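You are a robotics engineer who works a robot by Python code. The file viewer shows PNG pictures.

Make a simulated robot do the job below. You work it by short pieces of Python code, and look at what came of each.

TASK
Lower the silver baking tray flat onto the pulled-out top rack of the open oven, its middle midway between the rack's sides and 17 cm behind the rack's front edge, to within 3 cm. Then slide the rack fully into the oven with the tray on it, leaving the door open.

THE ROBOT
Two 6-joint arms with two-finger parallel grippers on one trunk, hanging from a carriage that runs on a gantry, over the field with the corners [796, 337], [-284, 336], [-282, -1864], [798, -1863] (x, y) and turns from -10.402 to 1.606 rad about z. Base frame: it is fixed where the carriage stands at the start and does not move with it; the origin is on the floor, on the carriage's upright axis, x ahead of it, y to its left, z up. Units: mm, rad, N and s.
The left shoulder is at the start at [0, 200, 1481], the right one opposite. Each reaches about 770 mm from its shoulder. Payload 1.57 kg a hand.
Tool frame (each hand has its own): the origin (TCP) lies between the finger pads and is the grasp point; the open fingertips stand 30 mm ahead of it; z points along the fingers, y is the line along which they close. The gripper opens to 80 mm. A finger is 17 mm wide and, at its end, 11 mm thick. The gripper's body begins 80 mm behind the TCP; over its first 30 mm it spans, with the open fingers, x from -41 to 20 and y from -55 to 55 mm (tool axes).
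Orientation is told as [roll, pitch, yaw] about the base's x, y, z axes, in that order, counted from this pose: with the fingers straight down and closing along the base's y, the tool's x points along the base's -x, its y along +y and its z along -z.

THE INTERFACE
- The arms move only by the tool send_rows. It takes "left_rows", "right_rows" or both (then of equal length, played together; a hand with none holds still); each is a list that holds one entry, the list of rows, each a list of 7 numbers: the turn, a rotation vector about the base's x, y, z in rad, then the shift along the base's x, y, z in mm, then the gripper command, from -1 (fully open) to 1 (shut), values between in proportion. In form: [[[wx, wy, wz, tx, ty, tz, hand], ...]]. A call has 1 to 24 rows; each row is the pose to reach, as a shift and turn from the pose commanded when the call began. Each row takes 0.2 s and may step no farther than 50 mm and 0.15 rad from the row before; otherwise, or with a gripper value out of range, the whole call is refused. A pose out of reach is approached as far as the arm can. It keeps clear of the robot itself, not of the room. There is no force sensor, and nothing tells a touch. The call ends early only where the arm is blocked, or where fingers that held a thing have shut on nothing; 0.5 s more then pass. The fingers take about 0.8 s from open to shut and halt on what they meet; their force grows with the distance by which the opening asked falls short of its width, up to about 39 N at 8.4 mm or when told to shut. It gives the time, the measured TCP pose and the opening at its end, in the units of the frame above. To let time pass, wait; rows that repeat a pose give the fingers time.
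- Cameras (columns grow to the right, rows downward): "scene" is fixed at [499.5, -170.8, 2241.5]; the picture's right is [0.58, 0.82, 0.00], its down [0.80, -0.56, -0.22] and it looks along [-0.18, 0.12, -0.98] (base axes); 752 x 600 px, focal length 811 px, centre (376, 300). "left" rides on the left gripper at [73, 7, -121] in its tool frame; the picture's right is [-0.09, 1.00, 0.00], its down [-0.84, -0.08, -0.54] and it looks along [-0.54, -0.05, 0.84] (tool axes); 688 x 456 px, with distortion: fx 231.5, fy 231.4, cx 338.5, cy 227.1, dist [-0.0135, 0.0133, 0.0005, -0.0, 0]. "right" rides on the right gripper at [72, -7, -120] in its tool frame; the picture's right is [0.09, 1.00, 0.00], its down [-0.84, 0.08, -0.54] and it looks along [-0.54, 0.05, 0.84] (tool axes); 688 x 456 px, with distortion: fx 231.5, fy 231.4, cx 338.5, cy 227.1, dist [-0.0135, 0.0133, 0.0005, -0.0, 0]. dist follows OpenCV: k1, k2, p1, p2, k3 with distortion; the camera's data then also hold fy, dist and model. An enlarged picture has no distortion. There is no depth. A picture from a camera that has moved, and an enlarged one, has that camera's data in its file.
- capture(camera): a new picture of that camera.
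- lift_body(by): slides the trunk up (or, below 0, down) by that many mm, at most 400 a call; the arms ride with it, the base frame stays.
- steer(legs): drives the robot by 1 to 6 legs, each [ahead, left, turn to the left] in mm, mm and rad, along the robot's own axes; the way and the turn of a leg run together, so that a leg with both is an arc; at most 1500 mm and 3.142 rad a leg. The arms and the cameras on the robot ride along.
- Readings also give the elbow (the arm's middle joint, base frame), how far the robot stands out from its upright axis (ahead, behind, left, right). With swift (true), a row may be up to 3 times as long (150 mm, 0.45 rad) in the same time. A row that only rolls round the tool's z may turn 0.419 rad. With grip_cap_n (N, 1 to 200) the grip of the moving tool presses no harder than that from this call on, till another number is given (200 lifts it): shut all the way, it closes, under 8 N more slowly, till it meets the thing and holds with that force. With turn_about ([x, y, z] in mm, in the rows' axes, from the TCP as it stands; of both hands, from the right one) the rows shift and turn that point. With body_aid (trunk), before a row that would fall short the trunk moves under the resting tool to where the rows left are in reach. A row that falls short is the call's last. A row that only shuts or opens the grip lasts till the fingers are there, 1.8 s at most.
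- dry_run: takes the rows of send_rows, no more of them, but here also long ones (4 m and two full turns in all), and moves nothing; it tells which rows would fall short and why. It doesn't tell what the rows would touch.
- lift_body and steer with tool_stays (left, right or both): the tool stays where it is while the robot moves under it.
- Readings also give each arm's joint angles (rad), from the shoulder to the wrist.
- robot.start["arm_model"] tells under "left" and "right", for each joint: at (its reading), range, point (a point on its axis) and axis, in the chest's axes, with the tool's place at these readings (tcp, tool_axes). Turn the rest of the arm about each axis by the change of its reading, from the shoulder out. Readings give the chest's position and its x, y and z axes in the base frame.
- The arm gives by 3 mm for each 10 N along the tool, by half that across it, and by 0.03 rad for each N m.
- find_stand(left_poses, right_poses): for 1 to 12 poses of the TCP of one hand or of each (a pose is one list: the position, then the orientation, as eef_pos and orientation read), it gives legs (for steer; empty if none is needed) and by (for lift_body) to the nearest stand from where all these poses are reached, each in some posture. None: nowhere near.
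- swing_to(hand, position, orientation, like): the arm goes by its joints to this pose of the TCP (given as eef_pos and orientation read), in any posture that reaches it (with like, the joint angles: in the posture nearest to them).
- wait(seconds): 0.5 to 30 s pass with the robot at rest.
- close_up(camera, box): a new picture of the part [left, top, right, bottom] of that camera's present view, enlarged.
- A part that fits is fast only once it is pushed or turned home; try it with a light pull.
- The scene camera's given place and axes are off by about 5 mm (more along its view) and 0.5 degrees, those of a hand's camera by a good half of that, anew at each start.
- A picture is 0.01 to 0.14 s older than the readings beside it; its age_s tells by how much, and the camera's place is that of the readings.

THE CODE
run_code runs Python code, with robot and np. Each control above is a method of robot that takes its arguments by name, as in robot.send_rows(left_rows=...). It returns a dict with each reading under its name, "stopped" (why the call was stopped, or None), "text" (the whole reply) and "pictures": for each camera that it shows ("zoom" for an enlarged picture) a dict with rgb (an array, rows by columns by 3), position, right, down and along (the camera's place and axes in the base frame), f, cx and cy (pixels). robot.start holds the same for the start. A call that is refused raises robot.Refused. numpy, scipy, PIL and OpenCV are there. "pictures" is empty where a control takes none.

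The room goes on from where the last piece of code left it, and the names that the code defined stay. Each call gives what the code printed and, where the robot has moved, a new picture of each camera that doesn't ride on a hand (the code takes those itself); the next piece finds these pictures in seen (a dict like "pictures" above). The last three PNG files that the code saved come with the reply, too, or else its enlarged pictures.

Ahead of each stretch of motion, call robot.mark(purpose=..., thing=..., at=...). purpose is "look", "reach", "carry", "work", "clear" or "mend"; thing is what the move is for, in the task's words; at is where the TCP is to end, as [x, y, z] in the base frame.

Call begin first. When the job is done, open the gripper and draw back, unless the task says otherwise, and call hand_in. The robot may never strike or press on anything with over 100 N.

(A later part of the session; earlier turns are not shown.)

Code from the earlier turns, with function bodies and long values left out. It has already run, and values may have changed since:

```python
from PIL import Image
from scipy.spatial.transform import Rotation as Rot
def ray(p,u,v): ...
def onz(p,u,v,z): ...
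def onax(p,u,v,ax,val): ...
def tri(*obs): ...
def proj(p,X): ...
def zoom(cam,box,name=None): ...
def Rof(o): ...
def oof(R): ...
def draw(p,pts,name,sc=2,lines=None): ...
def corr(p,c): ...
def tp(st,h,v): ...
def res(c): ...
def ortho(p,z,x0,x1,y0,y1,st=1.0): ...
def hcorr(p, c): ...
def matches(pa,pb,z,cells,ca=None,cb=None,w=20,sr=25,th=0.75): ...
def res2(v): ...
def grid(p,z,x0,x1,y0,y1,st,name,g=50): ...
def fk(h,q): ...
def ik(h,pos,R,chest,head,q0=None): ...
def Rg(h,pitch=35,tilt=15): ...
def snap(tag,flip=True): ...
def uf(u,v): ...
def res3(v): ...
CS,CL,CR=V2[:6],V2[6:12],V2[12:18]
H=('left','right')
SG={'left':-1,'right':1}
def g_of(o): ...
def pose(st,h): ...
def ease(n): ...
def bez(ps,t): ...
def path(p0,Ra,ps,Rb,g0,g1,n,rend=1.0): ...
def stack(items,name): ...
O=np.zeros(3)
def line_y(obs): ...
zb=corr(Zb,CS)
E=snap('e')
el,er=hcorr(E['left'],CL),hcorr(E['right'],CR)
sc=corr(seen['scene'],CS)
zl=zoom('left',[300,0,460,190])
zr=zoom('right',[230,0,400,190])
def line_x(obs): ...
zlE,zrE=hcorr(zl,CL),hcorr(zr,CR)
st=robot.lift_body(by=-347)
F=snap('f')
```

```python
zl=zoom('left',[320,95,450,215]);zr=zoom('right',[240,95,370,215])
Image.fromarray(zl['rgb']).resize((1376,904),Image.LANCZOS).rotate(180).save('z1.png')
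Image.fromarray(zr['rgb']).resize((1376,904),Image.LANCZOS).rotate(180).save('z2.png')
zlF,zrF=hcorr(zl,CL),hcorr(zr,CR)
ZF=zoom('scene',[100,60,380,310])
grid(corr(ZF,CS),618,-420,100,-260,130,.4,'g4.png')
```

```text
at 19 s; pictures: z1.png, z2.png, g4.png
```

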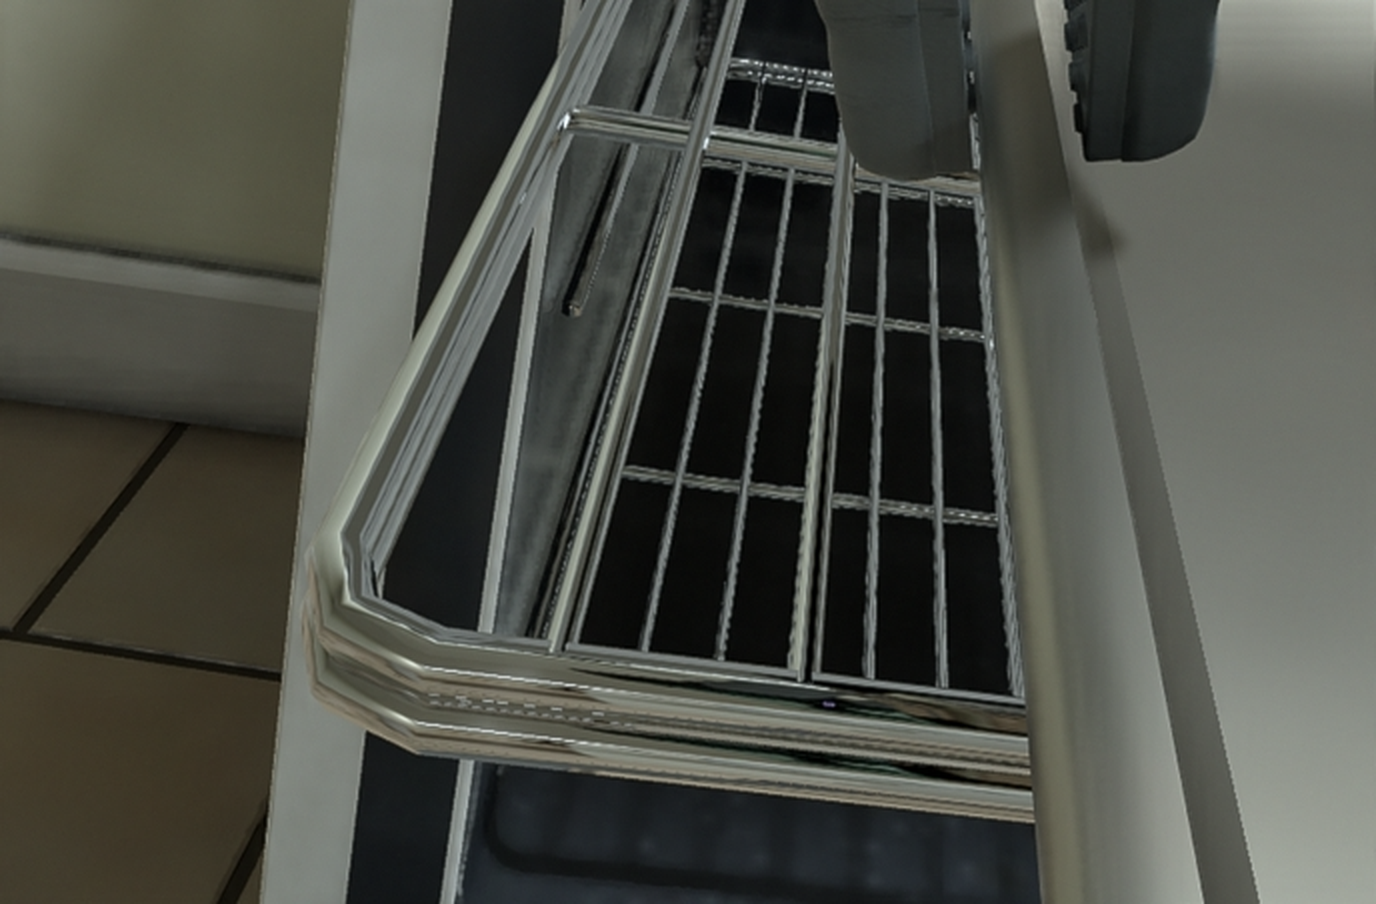

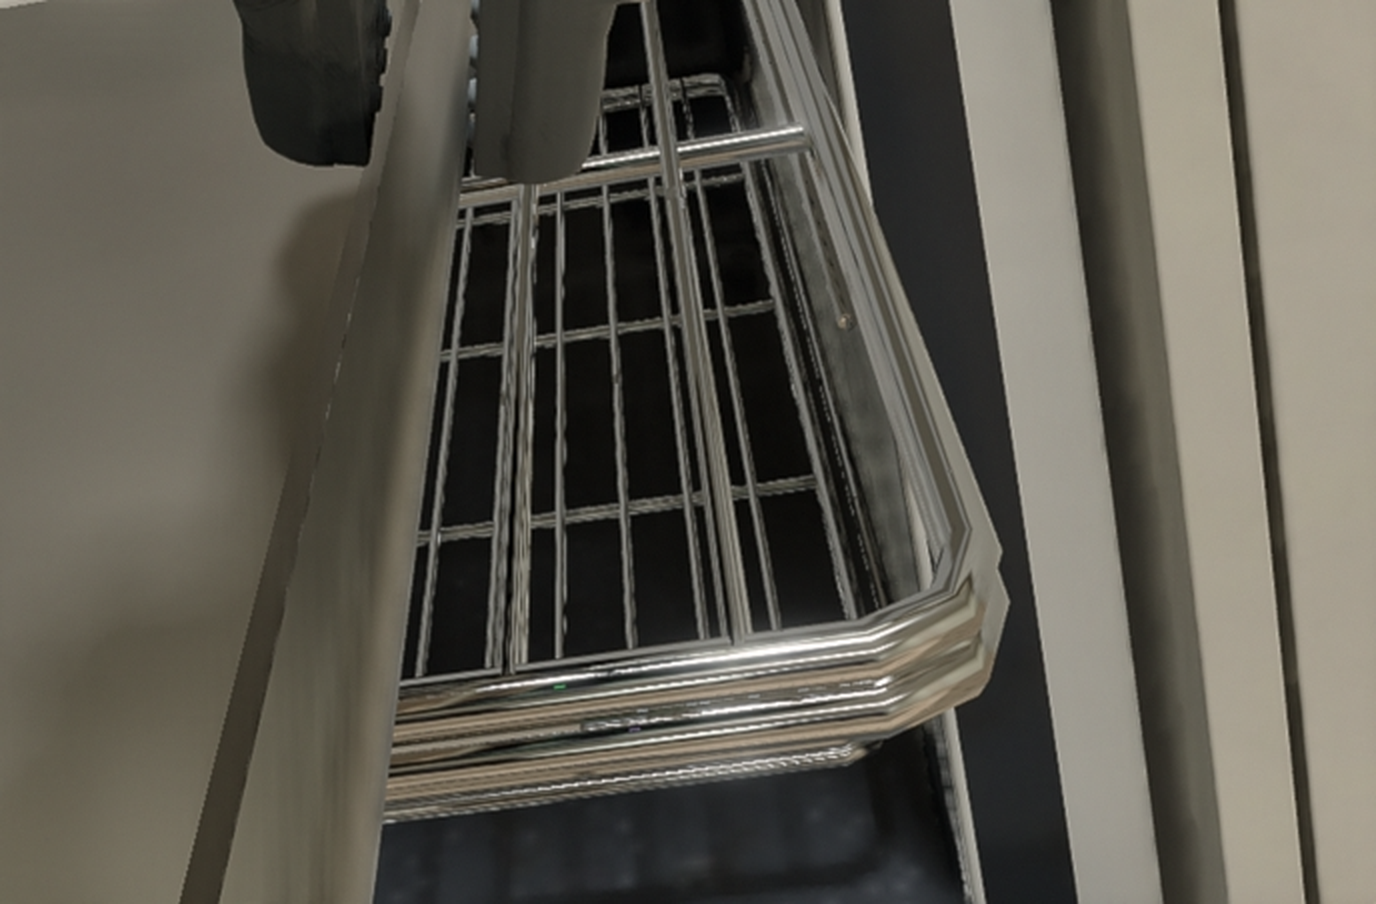

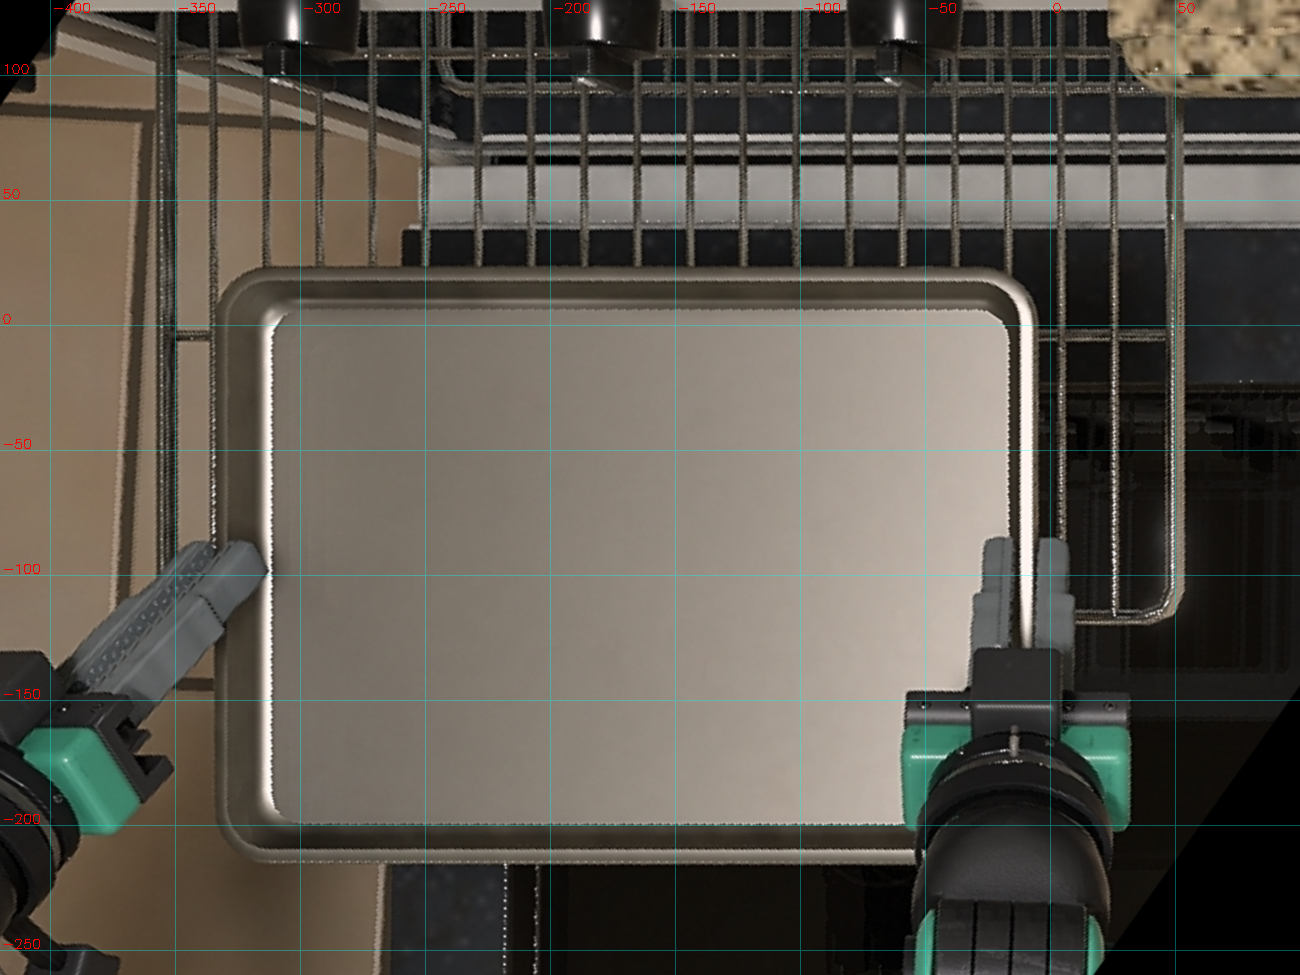

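```python
zF=corr(ZF,CS)
def so(x,y,z=618): return (zF,*proj(zF,[x,y,z])[0])
print('bar1 L',tri((zlF,*uf(568,121)),so(-350,-4)),'wire1xbar1',tri((zlF,*uf(703,128)),so(-335,-4)))
print('bar1 R',tri((zrF,*uf(808,138)),so(46,-4)),'wire1xbar1',tri((zrF,*uf(667,150)),so(25.5,-4)))
print('front R wire1',tri((zrF,*uf(742,645)),so(25.5,-114.5)))
print('front top wire centre',line_x([(zrF,*uf(700,668)),so(20,-116.5)]),line_x([(zlF,*uf(700,690)),so(-300,-115.5)]))
print('front bottom',line_x([(zrF,*uf(700,762)),so(20,-118.5)]),line_x([(zlF,*uf(700,784)),so(-300,-117.5)]))
print('sides',onz(zlF,*uf(430,300),572),onz(zrF,*uf(912,300),572))
print('lower rack front',line_x([(zrF,*uf(700,768)),(zrE,*uf(850,886)),so(-100,94.5)]))
print('lower rack bar1',line_x([(zrF,*uf(650,505)),(zrE,*uf(850,665))]),line_x([(zlF,*uf(770,490)),(zlE,*uf(600,659))]))
print('oven face corner',tri((hcorr(F['left'],CL),*uf(1164,312)),(zrE,*uf(866,160))),tri((hcorr(F['right'],CR),*uf(233,326)),(zlE,*uf(562,152))))
```

```text
bar1 L (array([-384. ,    2.4,  557.4]), [2.1, 2.1]) wire1xbar1 (array([-365. ,    1.9,  560.8]), [0.6, 0.6])
bar1 R (array([ 28. ,   2.4, 556.7]), [1.0, 1.0]) wire1xbar1 (array([  6.6,   2.2, 558.6]), [1.6, 1.6])
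front R wire1 (array([   7.6, -112.4,  560.3]), [1.1, 1.1])
front top wire centre (array([-114.724,  560.776]), array([ 0., -0.])) (array([-113.668,  560.231]), array([0., 0.]))
front bottom (array([-116.519,  551.697]), array([0., 0.])) (array([-115.469,  551.514]), array([ 0., -0.]))
sides [-387.713  -74.754  572.   ] [ 31.096 -74.615 572.   ]
lower rack front (array([146.863, 306.338]), array([ 2.324, -4.133,  2.041]))
lower rack bar1 (array([267.744, 303.131]), array([0., 0.])) (array([270.858, 305.129]), array([-0., -0.]))
oven face corner (array([ 47. , 129.4, 760.1]), [1.4, 1.4]) (array([-403.6,  130.2,  760.4]), [3.5, 3.5])
at 19 s; pictures: none, as the robot has not moved
```

```python
dl=np.array([-6,150,-39.])
ts=ease(13)
rw=[[0,0,0,*map(float,bez([O,[-4,100,-3],[-6,150,-5],[-6,150,-28],dl],t)),1.] for t in ts]
print(np.array(rw)[:,3:6])
print(robot.dry_run(left_rows=[rw],right_rows=[rw])['text'])
for h in H:
    p0,Ra=pose(st,h);print(ik(h,p0+dl,Ra,np.array(st['chest position']),1.555))
```

```text
[[ -0.266   6.651  -0.201]
 [ -0.971  24.272  -0.762]
 [ -1.944  48.608  -1.712]
 [ -3.006  75.144  -3.273]
 [ -3.997  99.922  -5.817]
 [ -4.807 120.163  -9.648]
 [ -5.384 134.596 -14.764]
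 [ -5.736 143.406 -20.731]
 [ -5.913 147.829 -26.773]
 [ -5.981 149.523 -32.044]
 [ -5.998 149.949 -35.937]
 [ -6.    149.999 -38.239]
 [ -6.    150.    -39.   ]]
every row is in reach
(array([ 0.05,  0.51,  0.65,  0.47, -0.51, -0.27]), 0.0)
(array([ 0.01,  0.58,  0.52,  0.54, -0.44, -0.33]), 0.0)
at 19 s; pictures: scene
```

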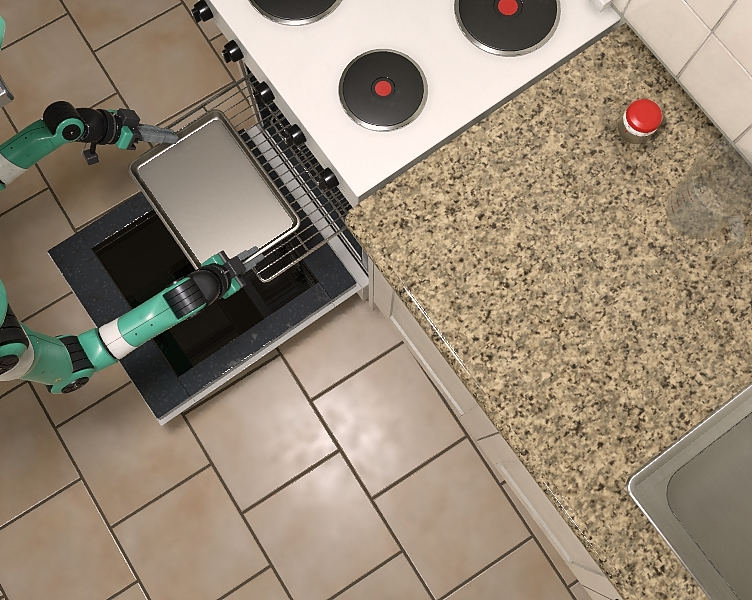

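```python
robot.mark(purpose='carry',thing='silver baking tray',at=[-346,38,595.5])
st=robot.send_rows(left_rows=[rw],right_rows=[rw]);print(st['text'])
Gp=snap('g');stG=st
ZG=zoom('scene',[140,40,400,300])
grid(corr(ZG,CS),579,-440,80,-160,160,.4,'g4.png')
```

```text
clock: 22.3
left_eef_pos: [-346.1, 38.6, 599.5]
left_orientation: [-0.34, -0.671, 1.79]
left_opening: 8.7
left_joint angles: [0.054, 0.503, 0.0, 0.681, 0.466, -0.52, -0.267]
left_elbow: [-381.5, -309.8, 883.6]
right_eef_pos: [-13.1, 40.9, 598.0]
right_orientation: [0.342, -0.67, 1.348]
right_opening: 8.9
right_joint angles: [0.005, 0.562, 0.0, 0.571, 0.494, -0.468, -0.286]
right_elbow: [26.2, -302.3, 896.6]
left joints allow a turn about the tool's z of: [2.618, -3.316]
right joints allow a turn about the tool's z of: [3.316, -2.618]
trunk travel left (down, up): [-213.0, 423.0]
robot x, y, heading: [-177.3, -488.6, 1.555]
stands out: [559.0, 94.0, 272.0, 263.0]
chest position: [-176.8, -489.0, 1133.6]
chest axes: [[0.0158, 0.9999, 0.0002], [-0.9999, 0.0158, 0.0], [0.0, -0.0002, 1.0]]
at 22 s; pictures: scene, left_g.png, right_g.png, g4.png
```

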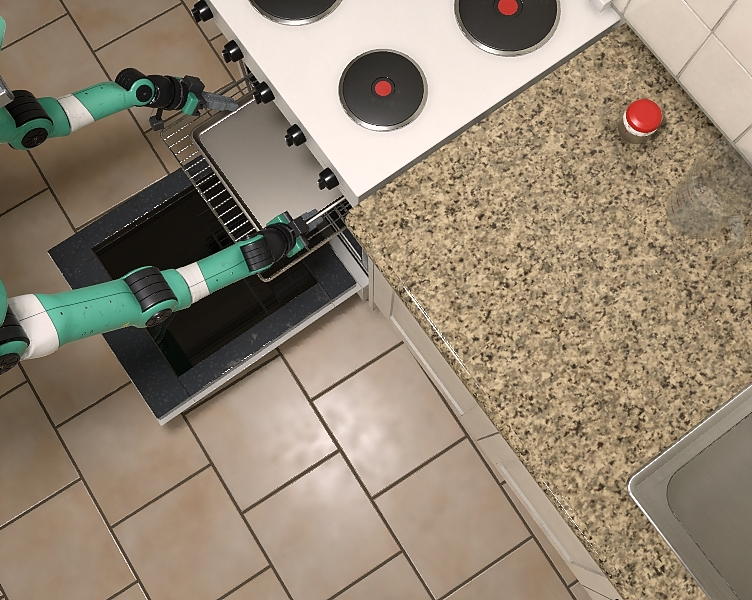

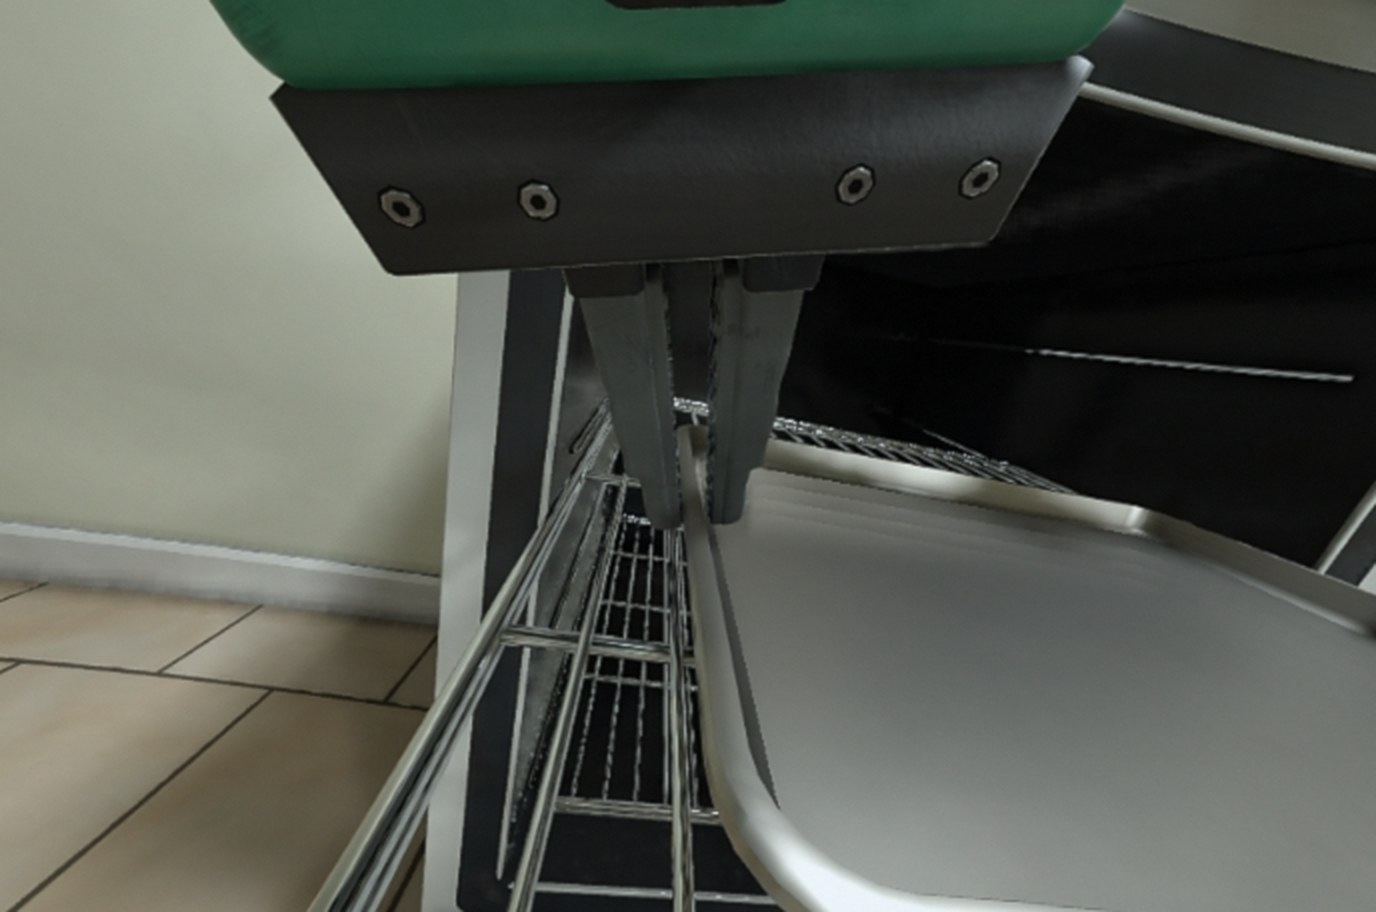

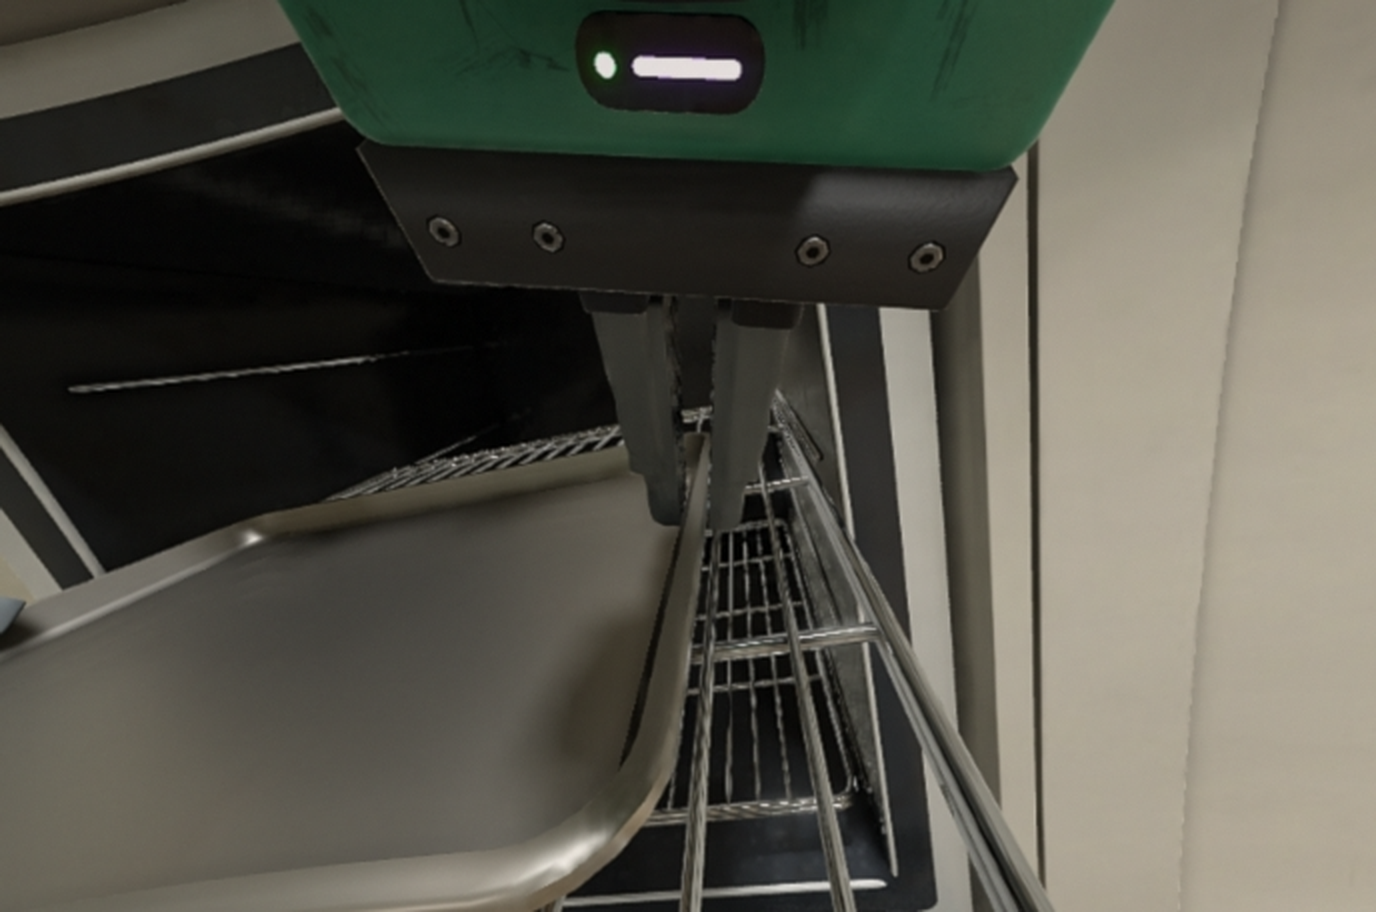

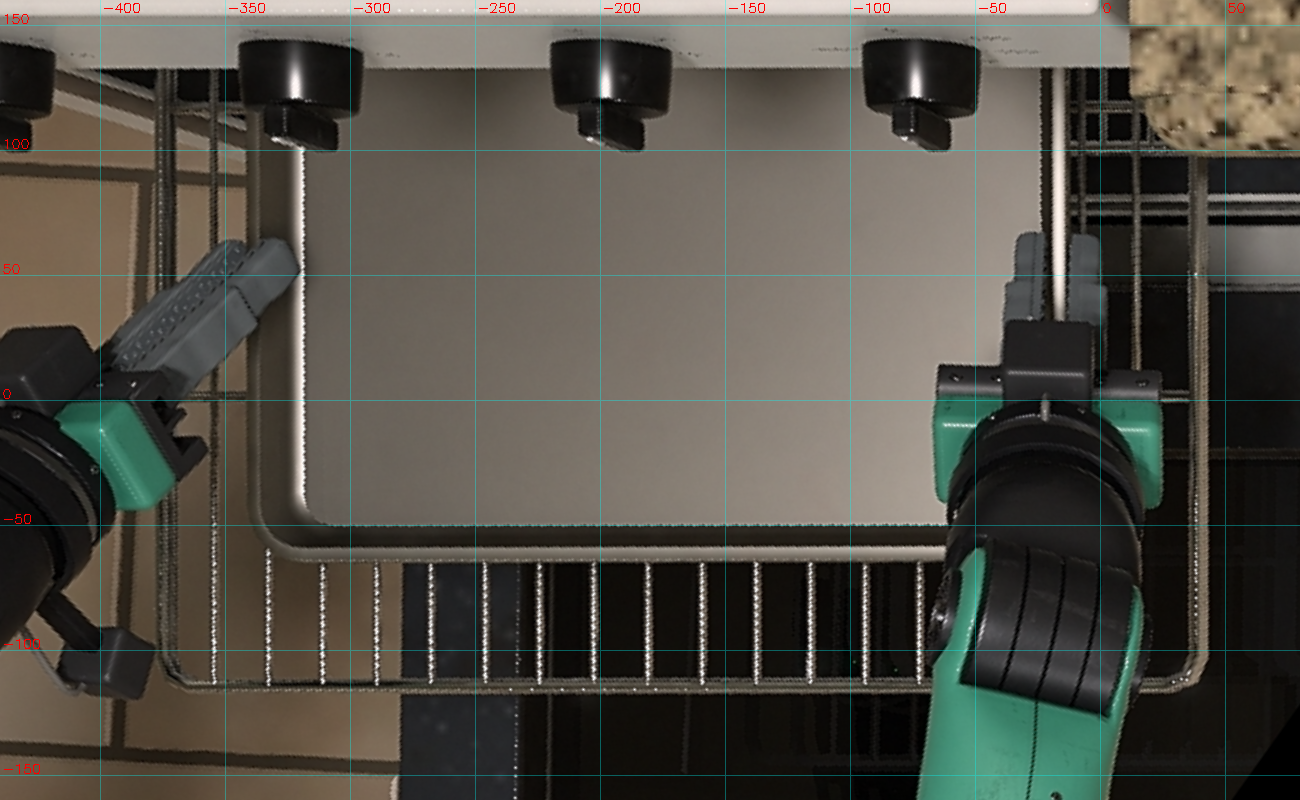

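```python
gl,gr=hcorr(Gp['left'],CL),hcorr(Gp['right'],CR)
print('wire1xbar1',tri((zlF,*uf(703,128)),(gl,*uf(585,638))),tri((zrF,*uf(667,150)),(gr,*uf(794,638))))
for z in (558,561,564,567):
    print(z,[round(onz(gl,*uf(*q),z)[0],1) for q in [(330,890),(526,890),(682,890)]],[round(onz(gr,*uf(*q),z)[0],1) for q in [(694,890),(839,890),(1027,890)]], 'bar1 y',onz(gl,*uf(545,638),z-3)[1].round(1),onz(gr,*uf(840,635),z-3)[1].round(1))
RP={h:Rof([0,-np.radians(70),np.pi/2]) for h in H}
for zc in (1133,1000,975,950):
    print(zc,[ik('left',np.array([-178.5-150,y,558])-29*RP['left'][:,2],RP['left'],np.array([-177,-489,zc]),1.555) for y in (-145,0,150)])
```

```text
wire1xbar1 (array([-365.6,    3.1,  560.6]), [0.0, 0.0]) (array([  6.4,   1.8, 559.5]), [1.4, 1.4])
558 [np.float64(-390.2), np.float64(-365.4), np.float64(-342.8)] [np.float64(-14.5), np.float64(7.5), np.float64(32.7)] bar1 y 8.1 6.5
561 [np.float64(-389.1), np.float64(-365.2), np.float64(-343.5)] [np.float64(-13.7), np.float64(7.5), np.float64(31.8)] bar1 y 4.5 2.8
564 [np.float64(-388.0), np.float64(-365.0), np.float64(-344.1)] [np.float64(-12.9), np.float64(7.5), np.float64(30.9)] bar1 y 0.8 -0.9
567 [np.float64(-386.9), np.float64(-364.8), np.float64(-344.8)] [np.float64(-12.1), np.float64(7.6), np.float64(30.0)] bar1 y -2.8 -4.6
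1133 [(array([-0.42, -0.23,  1.04,  0.88,  0.55, -0.64]), 0.0), (array([-0.17,  0.37,  0.25,  0.31,  0.61, -0.19]), 6.3), (array([-0.1 ,  0.6 ,  0.25,  0.31,  0.3 , -0.25]), 83.9)]
1000 [(array([-0.42, -0.49,  1.89, -1.12, -0.46,  1.23]), 0.0), (array([-0.18, -0.04,  1.54, -0.58, -0.33,  0.63]), 0.0), (array([-0.1 ,  0.59,  0.58, -1.97, -0.12,  2.01]), 0.0)]
975 [(array([-0.42, -0.51,  2.01, -0.96, -0.51,  1.05]), 0.0), (array([-0.18, -0.06,  1.66, -0.45, -0.43,  0.48]), 0.0), (array([-0.1 ,  0.51,  0.85, -0.69, -0.18,  0.72]), 0.0)]
950 [(array([-0.42, -0.53,  2.13, -0.83, -0.57,  0.9 ]), 0.0), (array([-0.18, -0.06,  1.77, -0.37, -0.52,  0.39]), 0.0), (array([-0.1 ,  0.47,  1.02, -0.4 , -0.3 ,  0.42]), 0.0)]
at 22 s; pictures: none, as the robot has not moved
```

```python
print('lower front',line_x([(gr,*uf(770,809)),(zrE,*uf(850,886)),so(-100,94.5),(zrF,*uf(700,768))]),line_x([(gl,*uf(620,810)),(zlE,*uf(600,888)),so(-200,94.)]))
print('lower bar1',line_x([(gr,*uf(770,685)),(zrE,*uf(850,665))]),line_x([(gl,*uf(620,680)),(zlE,*uf(600,659))]))
XC=-178.5
SH={h:np.array(st['chest position'])+np.array(st['chest axes'][1])*(-SG[h]*199.6) for h in H}
def pushpose(h,ytip,z=561,pitch=65):
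    tip=np.array([XC+SG[h]*158,ytip,z]);d=tip-SH[h]
    R=Rof([0,-np.radians(pitch),np.arctan2(d[1],d[0])]);return tip-29*R[:,2],R
DZ=155
for h in H:
    print(h,[ik(h,*pushpose(h,y),np.array([-177,-489,1133.6-DZ]),1.555) for y in (-145,0,155)])
rows={}
for h in H:
    p0,Ra=pose(st,h);p0=p0-[0,0,3.5];p1,R1=pushpose(h,-145,561+DZ)
    w=Rot.from_matrix(R1@Ra.T).as_rotvec();rr=[[0,0,0,0,0,0,g_of(22)]]
    for t in ease(10):
        k=np.clip((t-.12)/.88,0,1);k=k*k*(3-2*k)*.5+k*.5
        p=bez([p0,p0-130*Ra[:,2],p1],t)
        rr.append([*map(float,w*k),*map(float,p-p0),g_of(22)])
        R=Rot.from_rotvec(w*k).as_matrix()@Ra
        if h=='left': print(p.round(),'cam',(p+R@[73,7,-121]).round(),ik(h,p,R,np.array(st['chest position']),1.555))
    rows[h]=rr
print(robot.dry_run(left_rows=[rows['left']],right_rows=[rows['right']])['text'])
```

```text
lower front (array([146.842, 304.876]), array([ 2.013, -4.865,  1.788,  1.245])) (array([143.94 , 314.245]), array([ 2.862, -3.785,  1.003]))
lower bar1 (array([281.555, 283.893]), array([0., 0.])) (array([279.173, 293.529]), array([-0., -0.]))
left [(array([-0.1 , -0.52,  2.1 , -0.  , -0.45,  0.  ]), 0.0), (array([-0.07, -0.04,  1.73, -0.  , -0.55,  0.  ]), 0.0), (array([-0.05,  0.54,  0.88, -0.  , -0.29,  0.  ]), 0.0)]
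right [(array([-0.14, -0.5 ,  2.09,  0.  , -0.46, -0.  ]), 0.0), (array([-0.1 , -0.02,  1.71,  0.  , -0.55, -0.  ]), 0.0), (array([-0.08,  0.58,  0.82,  0.  , -0.26, -0.  ]), 0.0)]
[-347.   34.  601.] cam [-366. -100.  643.] (array([ 0.06,  0.46,  0.77,  0.43, -0.56, -0.23]), 0.0)
[-351.   21.  615.] cam [-369. -113.  657.] (array([ 0.07,  0.36,  1.  ,  0.37, -0.69, -0.16]), 0.0)
[-355.    0.  635.] cam [-373. -135.  673.] (array([ 0.08,  0.24,  1.26,  0.33, -0.79, -0.12]), 0.0)
[-357.  -26.  656.] cam [-375. -163.  686.] (array([ 0.08,  0.1 ,  1.5 ,  0.3 , -0.83, -0.12]), 0.0)
[-357.  -56.  677.] cam [-376. -195.  696.] (array([ 0.07, -0.04,  1.7 ,  0.27, -0.8 , -0.14]), 0.0)
[-355.  -88.  695.] cam [-375. -228.  702.] (array([ 0.05, -0.19,  1.86,  0.25, -0.72, -0.17]), 0.0)
[-351. -119.  710.] cam [-372. -259.  706.] (array([ 0.02, -0.32,  1.97,  0.21, -0.61, -0.18]), 0.0)
[-346. -145.  720.] cam [-368. -285.  709.] (array([-0.03, -0.43,  2.04,  0.14, -0.52, -0.13]), 0.0)
[-341. -164.  726.] cam [-364. -303.  712.] (array([-0.08, -0.5 ,  2.09,  0.05, -0.46, -0.05]), 0.0)
[-340. -171.  728.] cam [-363. -310.  713.] (array([-0.1 , -0.52,  2.1 , -0.  , -0.45,  0.  ]), 0.0)
every row is in reach
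at 22 s; pictures: scene
```

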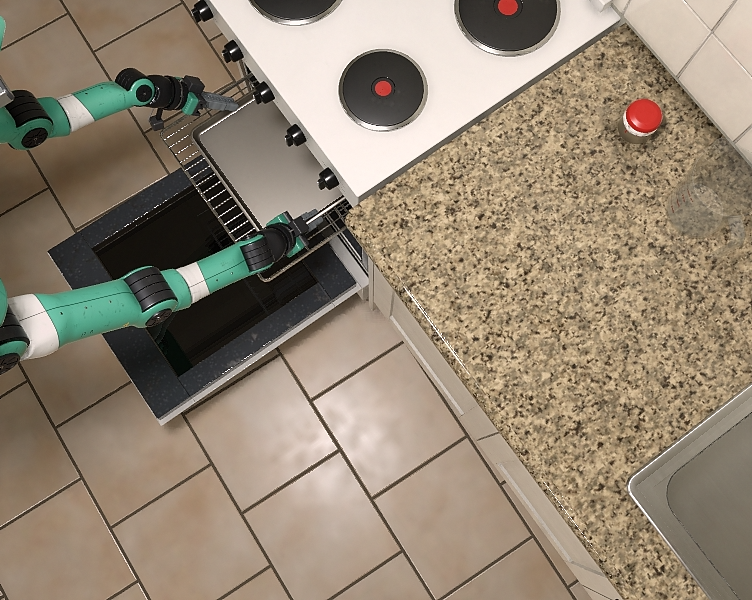

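```python
robot.mark(purpose='clear',thing='silver baking tray',at=[-340,-171,728])
st=robot.send_rows(left_rows=[rows['left']],right_rows=[rows['right']]);print(st['text'])
for h in H: p1,R1=pushpose(h,-145,561+DZ);print(p1,oof(R1))
Hh=snap('h');stH=st
ZH=zoom('scene',[140,40,400,300])
grid(corr(ZH,CS),581,-440,80,-160,160,.4,'g4.png')
```

```text
clock: 25.5
left_eef_pos: [-339.3, -171.3, 727.4]
left_orientation: [0.01, -1.132, 1.444]
left_opening: 22.2
left_joint angles: [-0.091, -0.522, 0.0, 2.107, 0.026, -0.452, -0.033]
left_elbow: [-386.5, -608.3, 853.3]
right_eef_pos: [-16.8, -171.0, 729.0]
right_orientation: [-0.003, -1.132, 1.696]
right_opening: 21.5
right_joint angles: [-0.143, -0.499, 0.0, 2.107, -0.005, -0.478, 0.005]
right_elbow: [40.0, -607.6, 855.1]
left joints allow a turn about the tool's z of: [2.967, -2.967]
right joints allow a turn about the tool's z of: [2.967, -2.967]
trunk travel left (down, up): [-213.0, 423.0]
robot x, y, heading: [-177.3, -488.5, 1.555]
stands out: [354.0, 179.0, 268.0, 271.0]
chest position: [-176.8, -489.2, 1133.4]
chest axes: [[0.0158, 0.9999, 0.0001], [-0.9999, 0.0158, 0.0], [0.0, -0.0001, 1.0]]
[-339.554 -171.105  728.256] [-0.    -1.134  1.454]
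[ -17.248 -171.081  728.256] [ 0.    -1.134  1.695]
at 26 s; pictures: scene, left_h.png, right_h.png, g4.png
```

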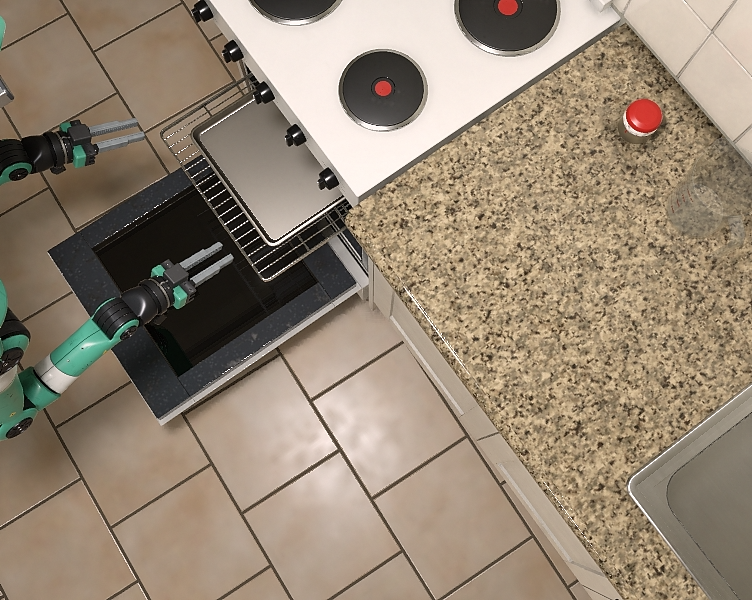

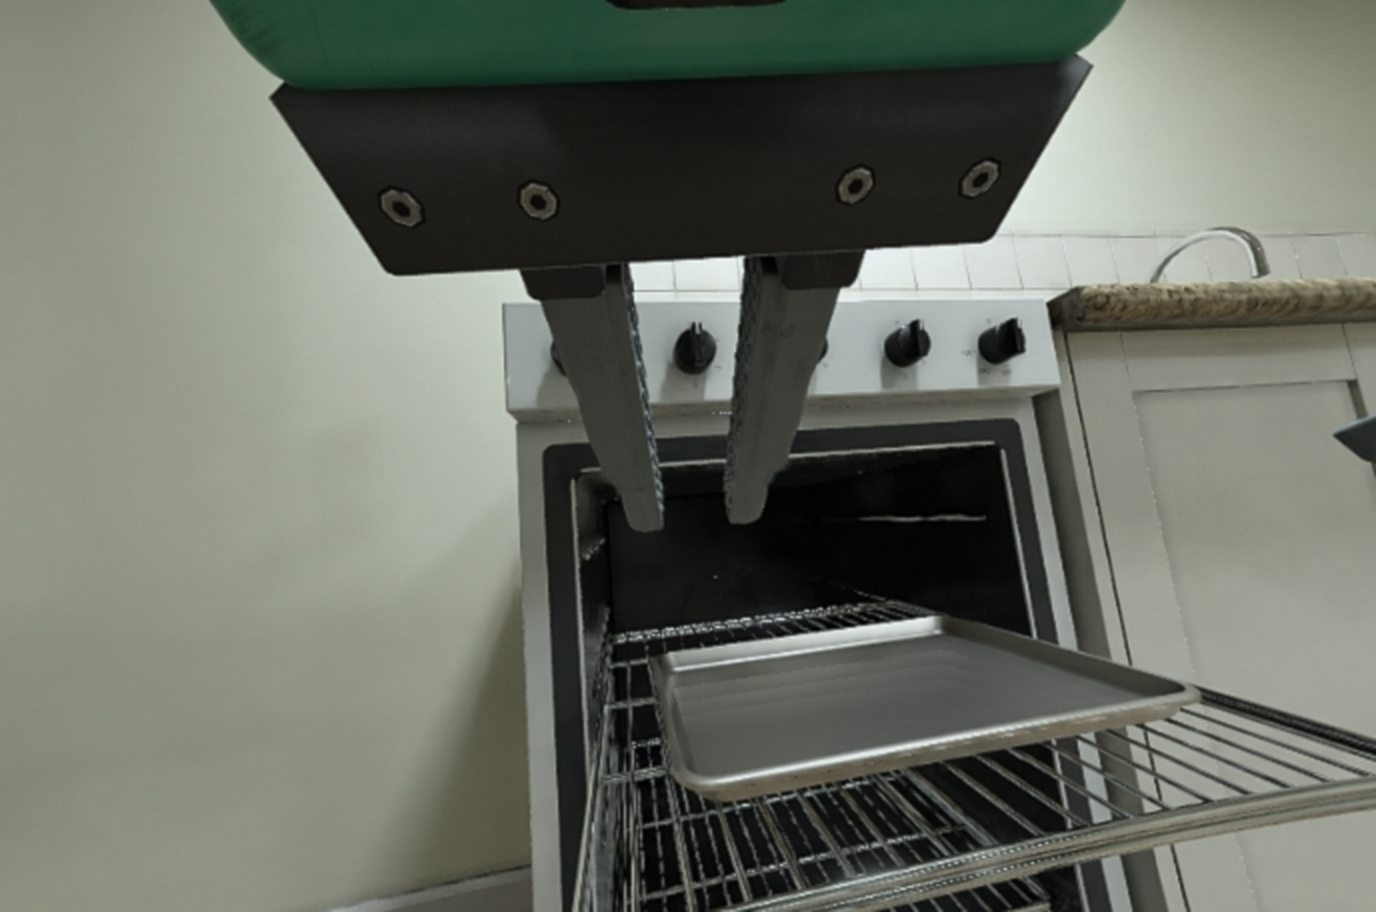

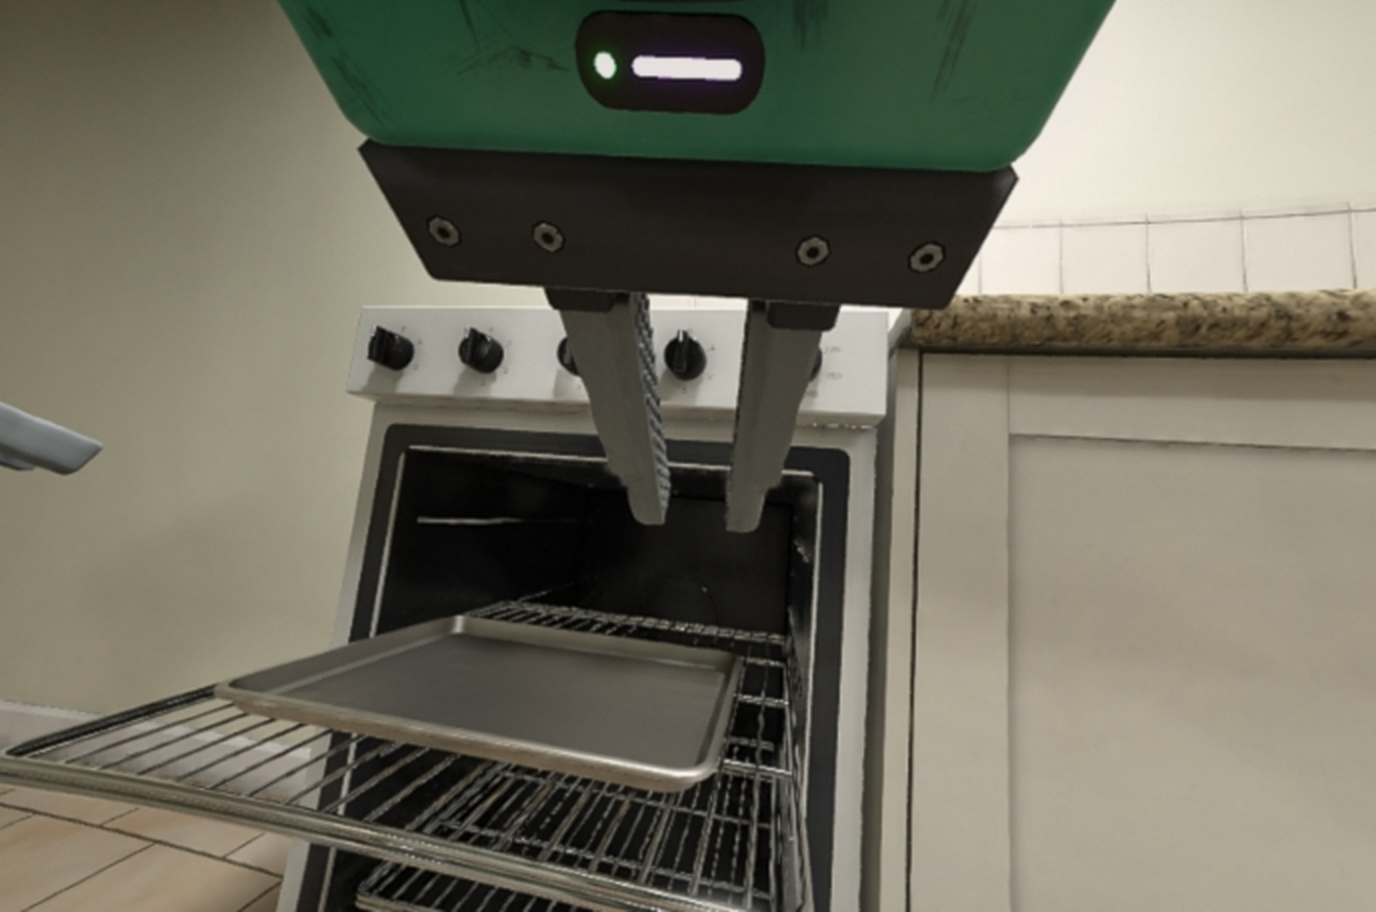

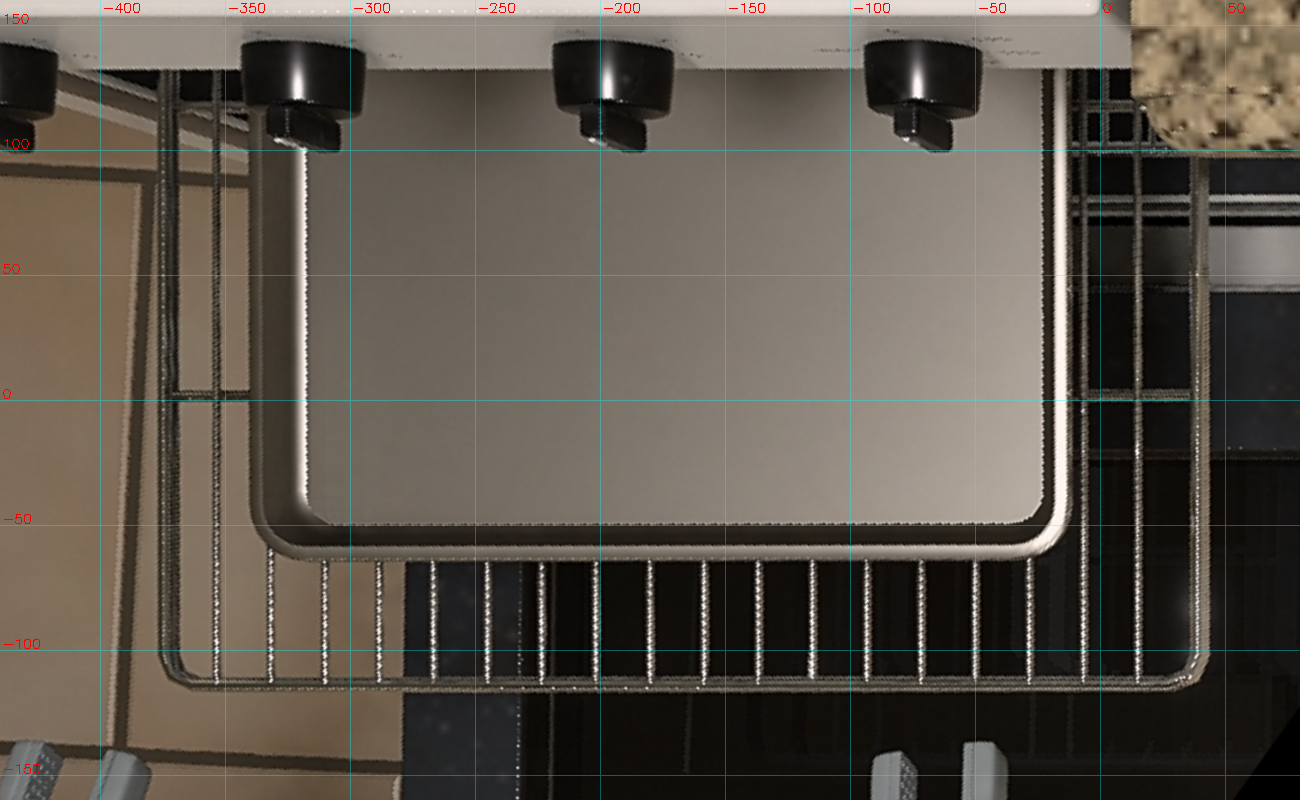

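```python
robot.mark(purpose='reach',thing='top rack of the oven',at=[-339,-171,573])
st=robot.lift_body(by=-155);print(st['text'])
J=snap('j');stJ=st
for h,c in(('left',CL),('right',CR)):
    print(h,'tip',tp(st,h,[0,0,29]))
    q=proj(hcorr(J[h],c),[[st[h+'_eef_pos'][0],-114,z] for z in (563.5,551.5)]);print(np.array([1375,911])-(q*2+.5))
```

```text
clock: 28.0
left_eef_pos: [-338.7, -171.4, 573.7]
left_orientation: [0.008, -1.132, 1.444]
left_opening: 22.2
left_joint angles: [-0.093, -0.52, 0.0, 2.108, 0.019, -0.454, -0.024]
left_elbow: [-388.6, -610.5, 699.8]
right_eef_pos: [-17.3, -172.6, 576.8]
right_orientation: [-0.003, -1.132, 1.698]
right_opening: 21.5
right_joint angles: [-0.14, -0.501, 0.0, 2.107, 0.003, -0.478, -0.003]
right_elbow: [36.2, -608.0, 696.9]
trunk travel left (down, up): [-58.0, 578.0]
robot x, y, heading: [-177.3, -488.5, 1.555]
stands out: [354.0, 179.0, 268.0, 271.0]
chest position: [-176.5, -489.2, 978.3]
chest axes: [[0.0158, 0.9999, 0.0], [-0.9999, 0.0158, 0.0], [0.0, 0.0, 1.0]]
left tip [-335.61 -145.33  561.38]
[[672.916 507.38 ]
 [675.184 536.565]]
right tip [ -20.544 -146.549  564.479]
[[714.61  507.962]
 [712.392 535.56 ]]
at 28 s; pictures: scene, left_j.png, right_j.png
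```

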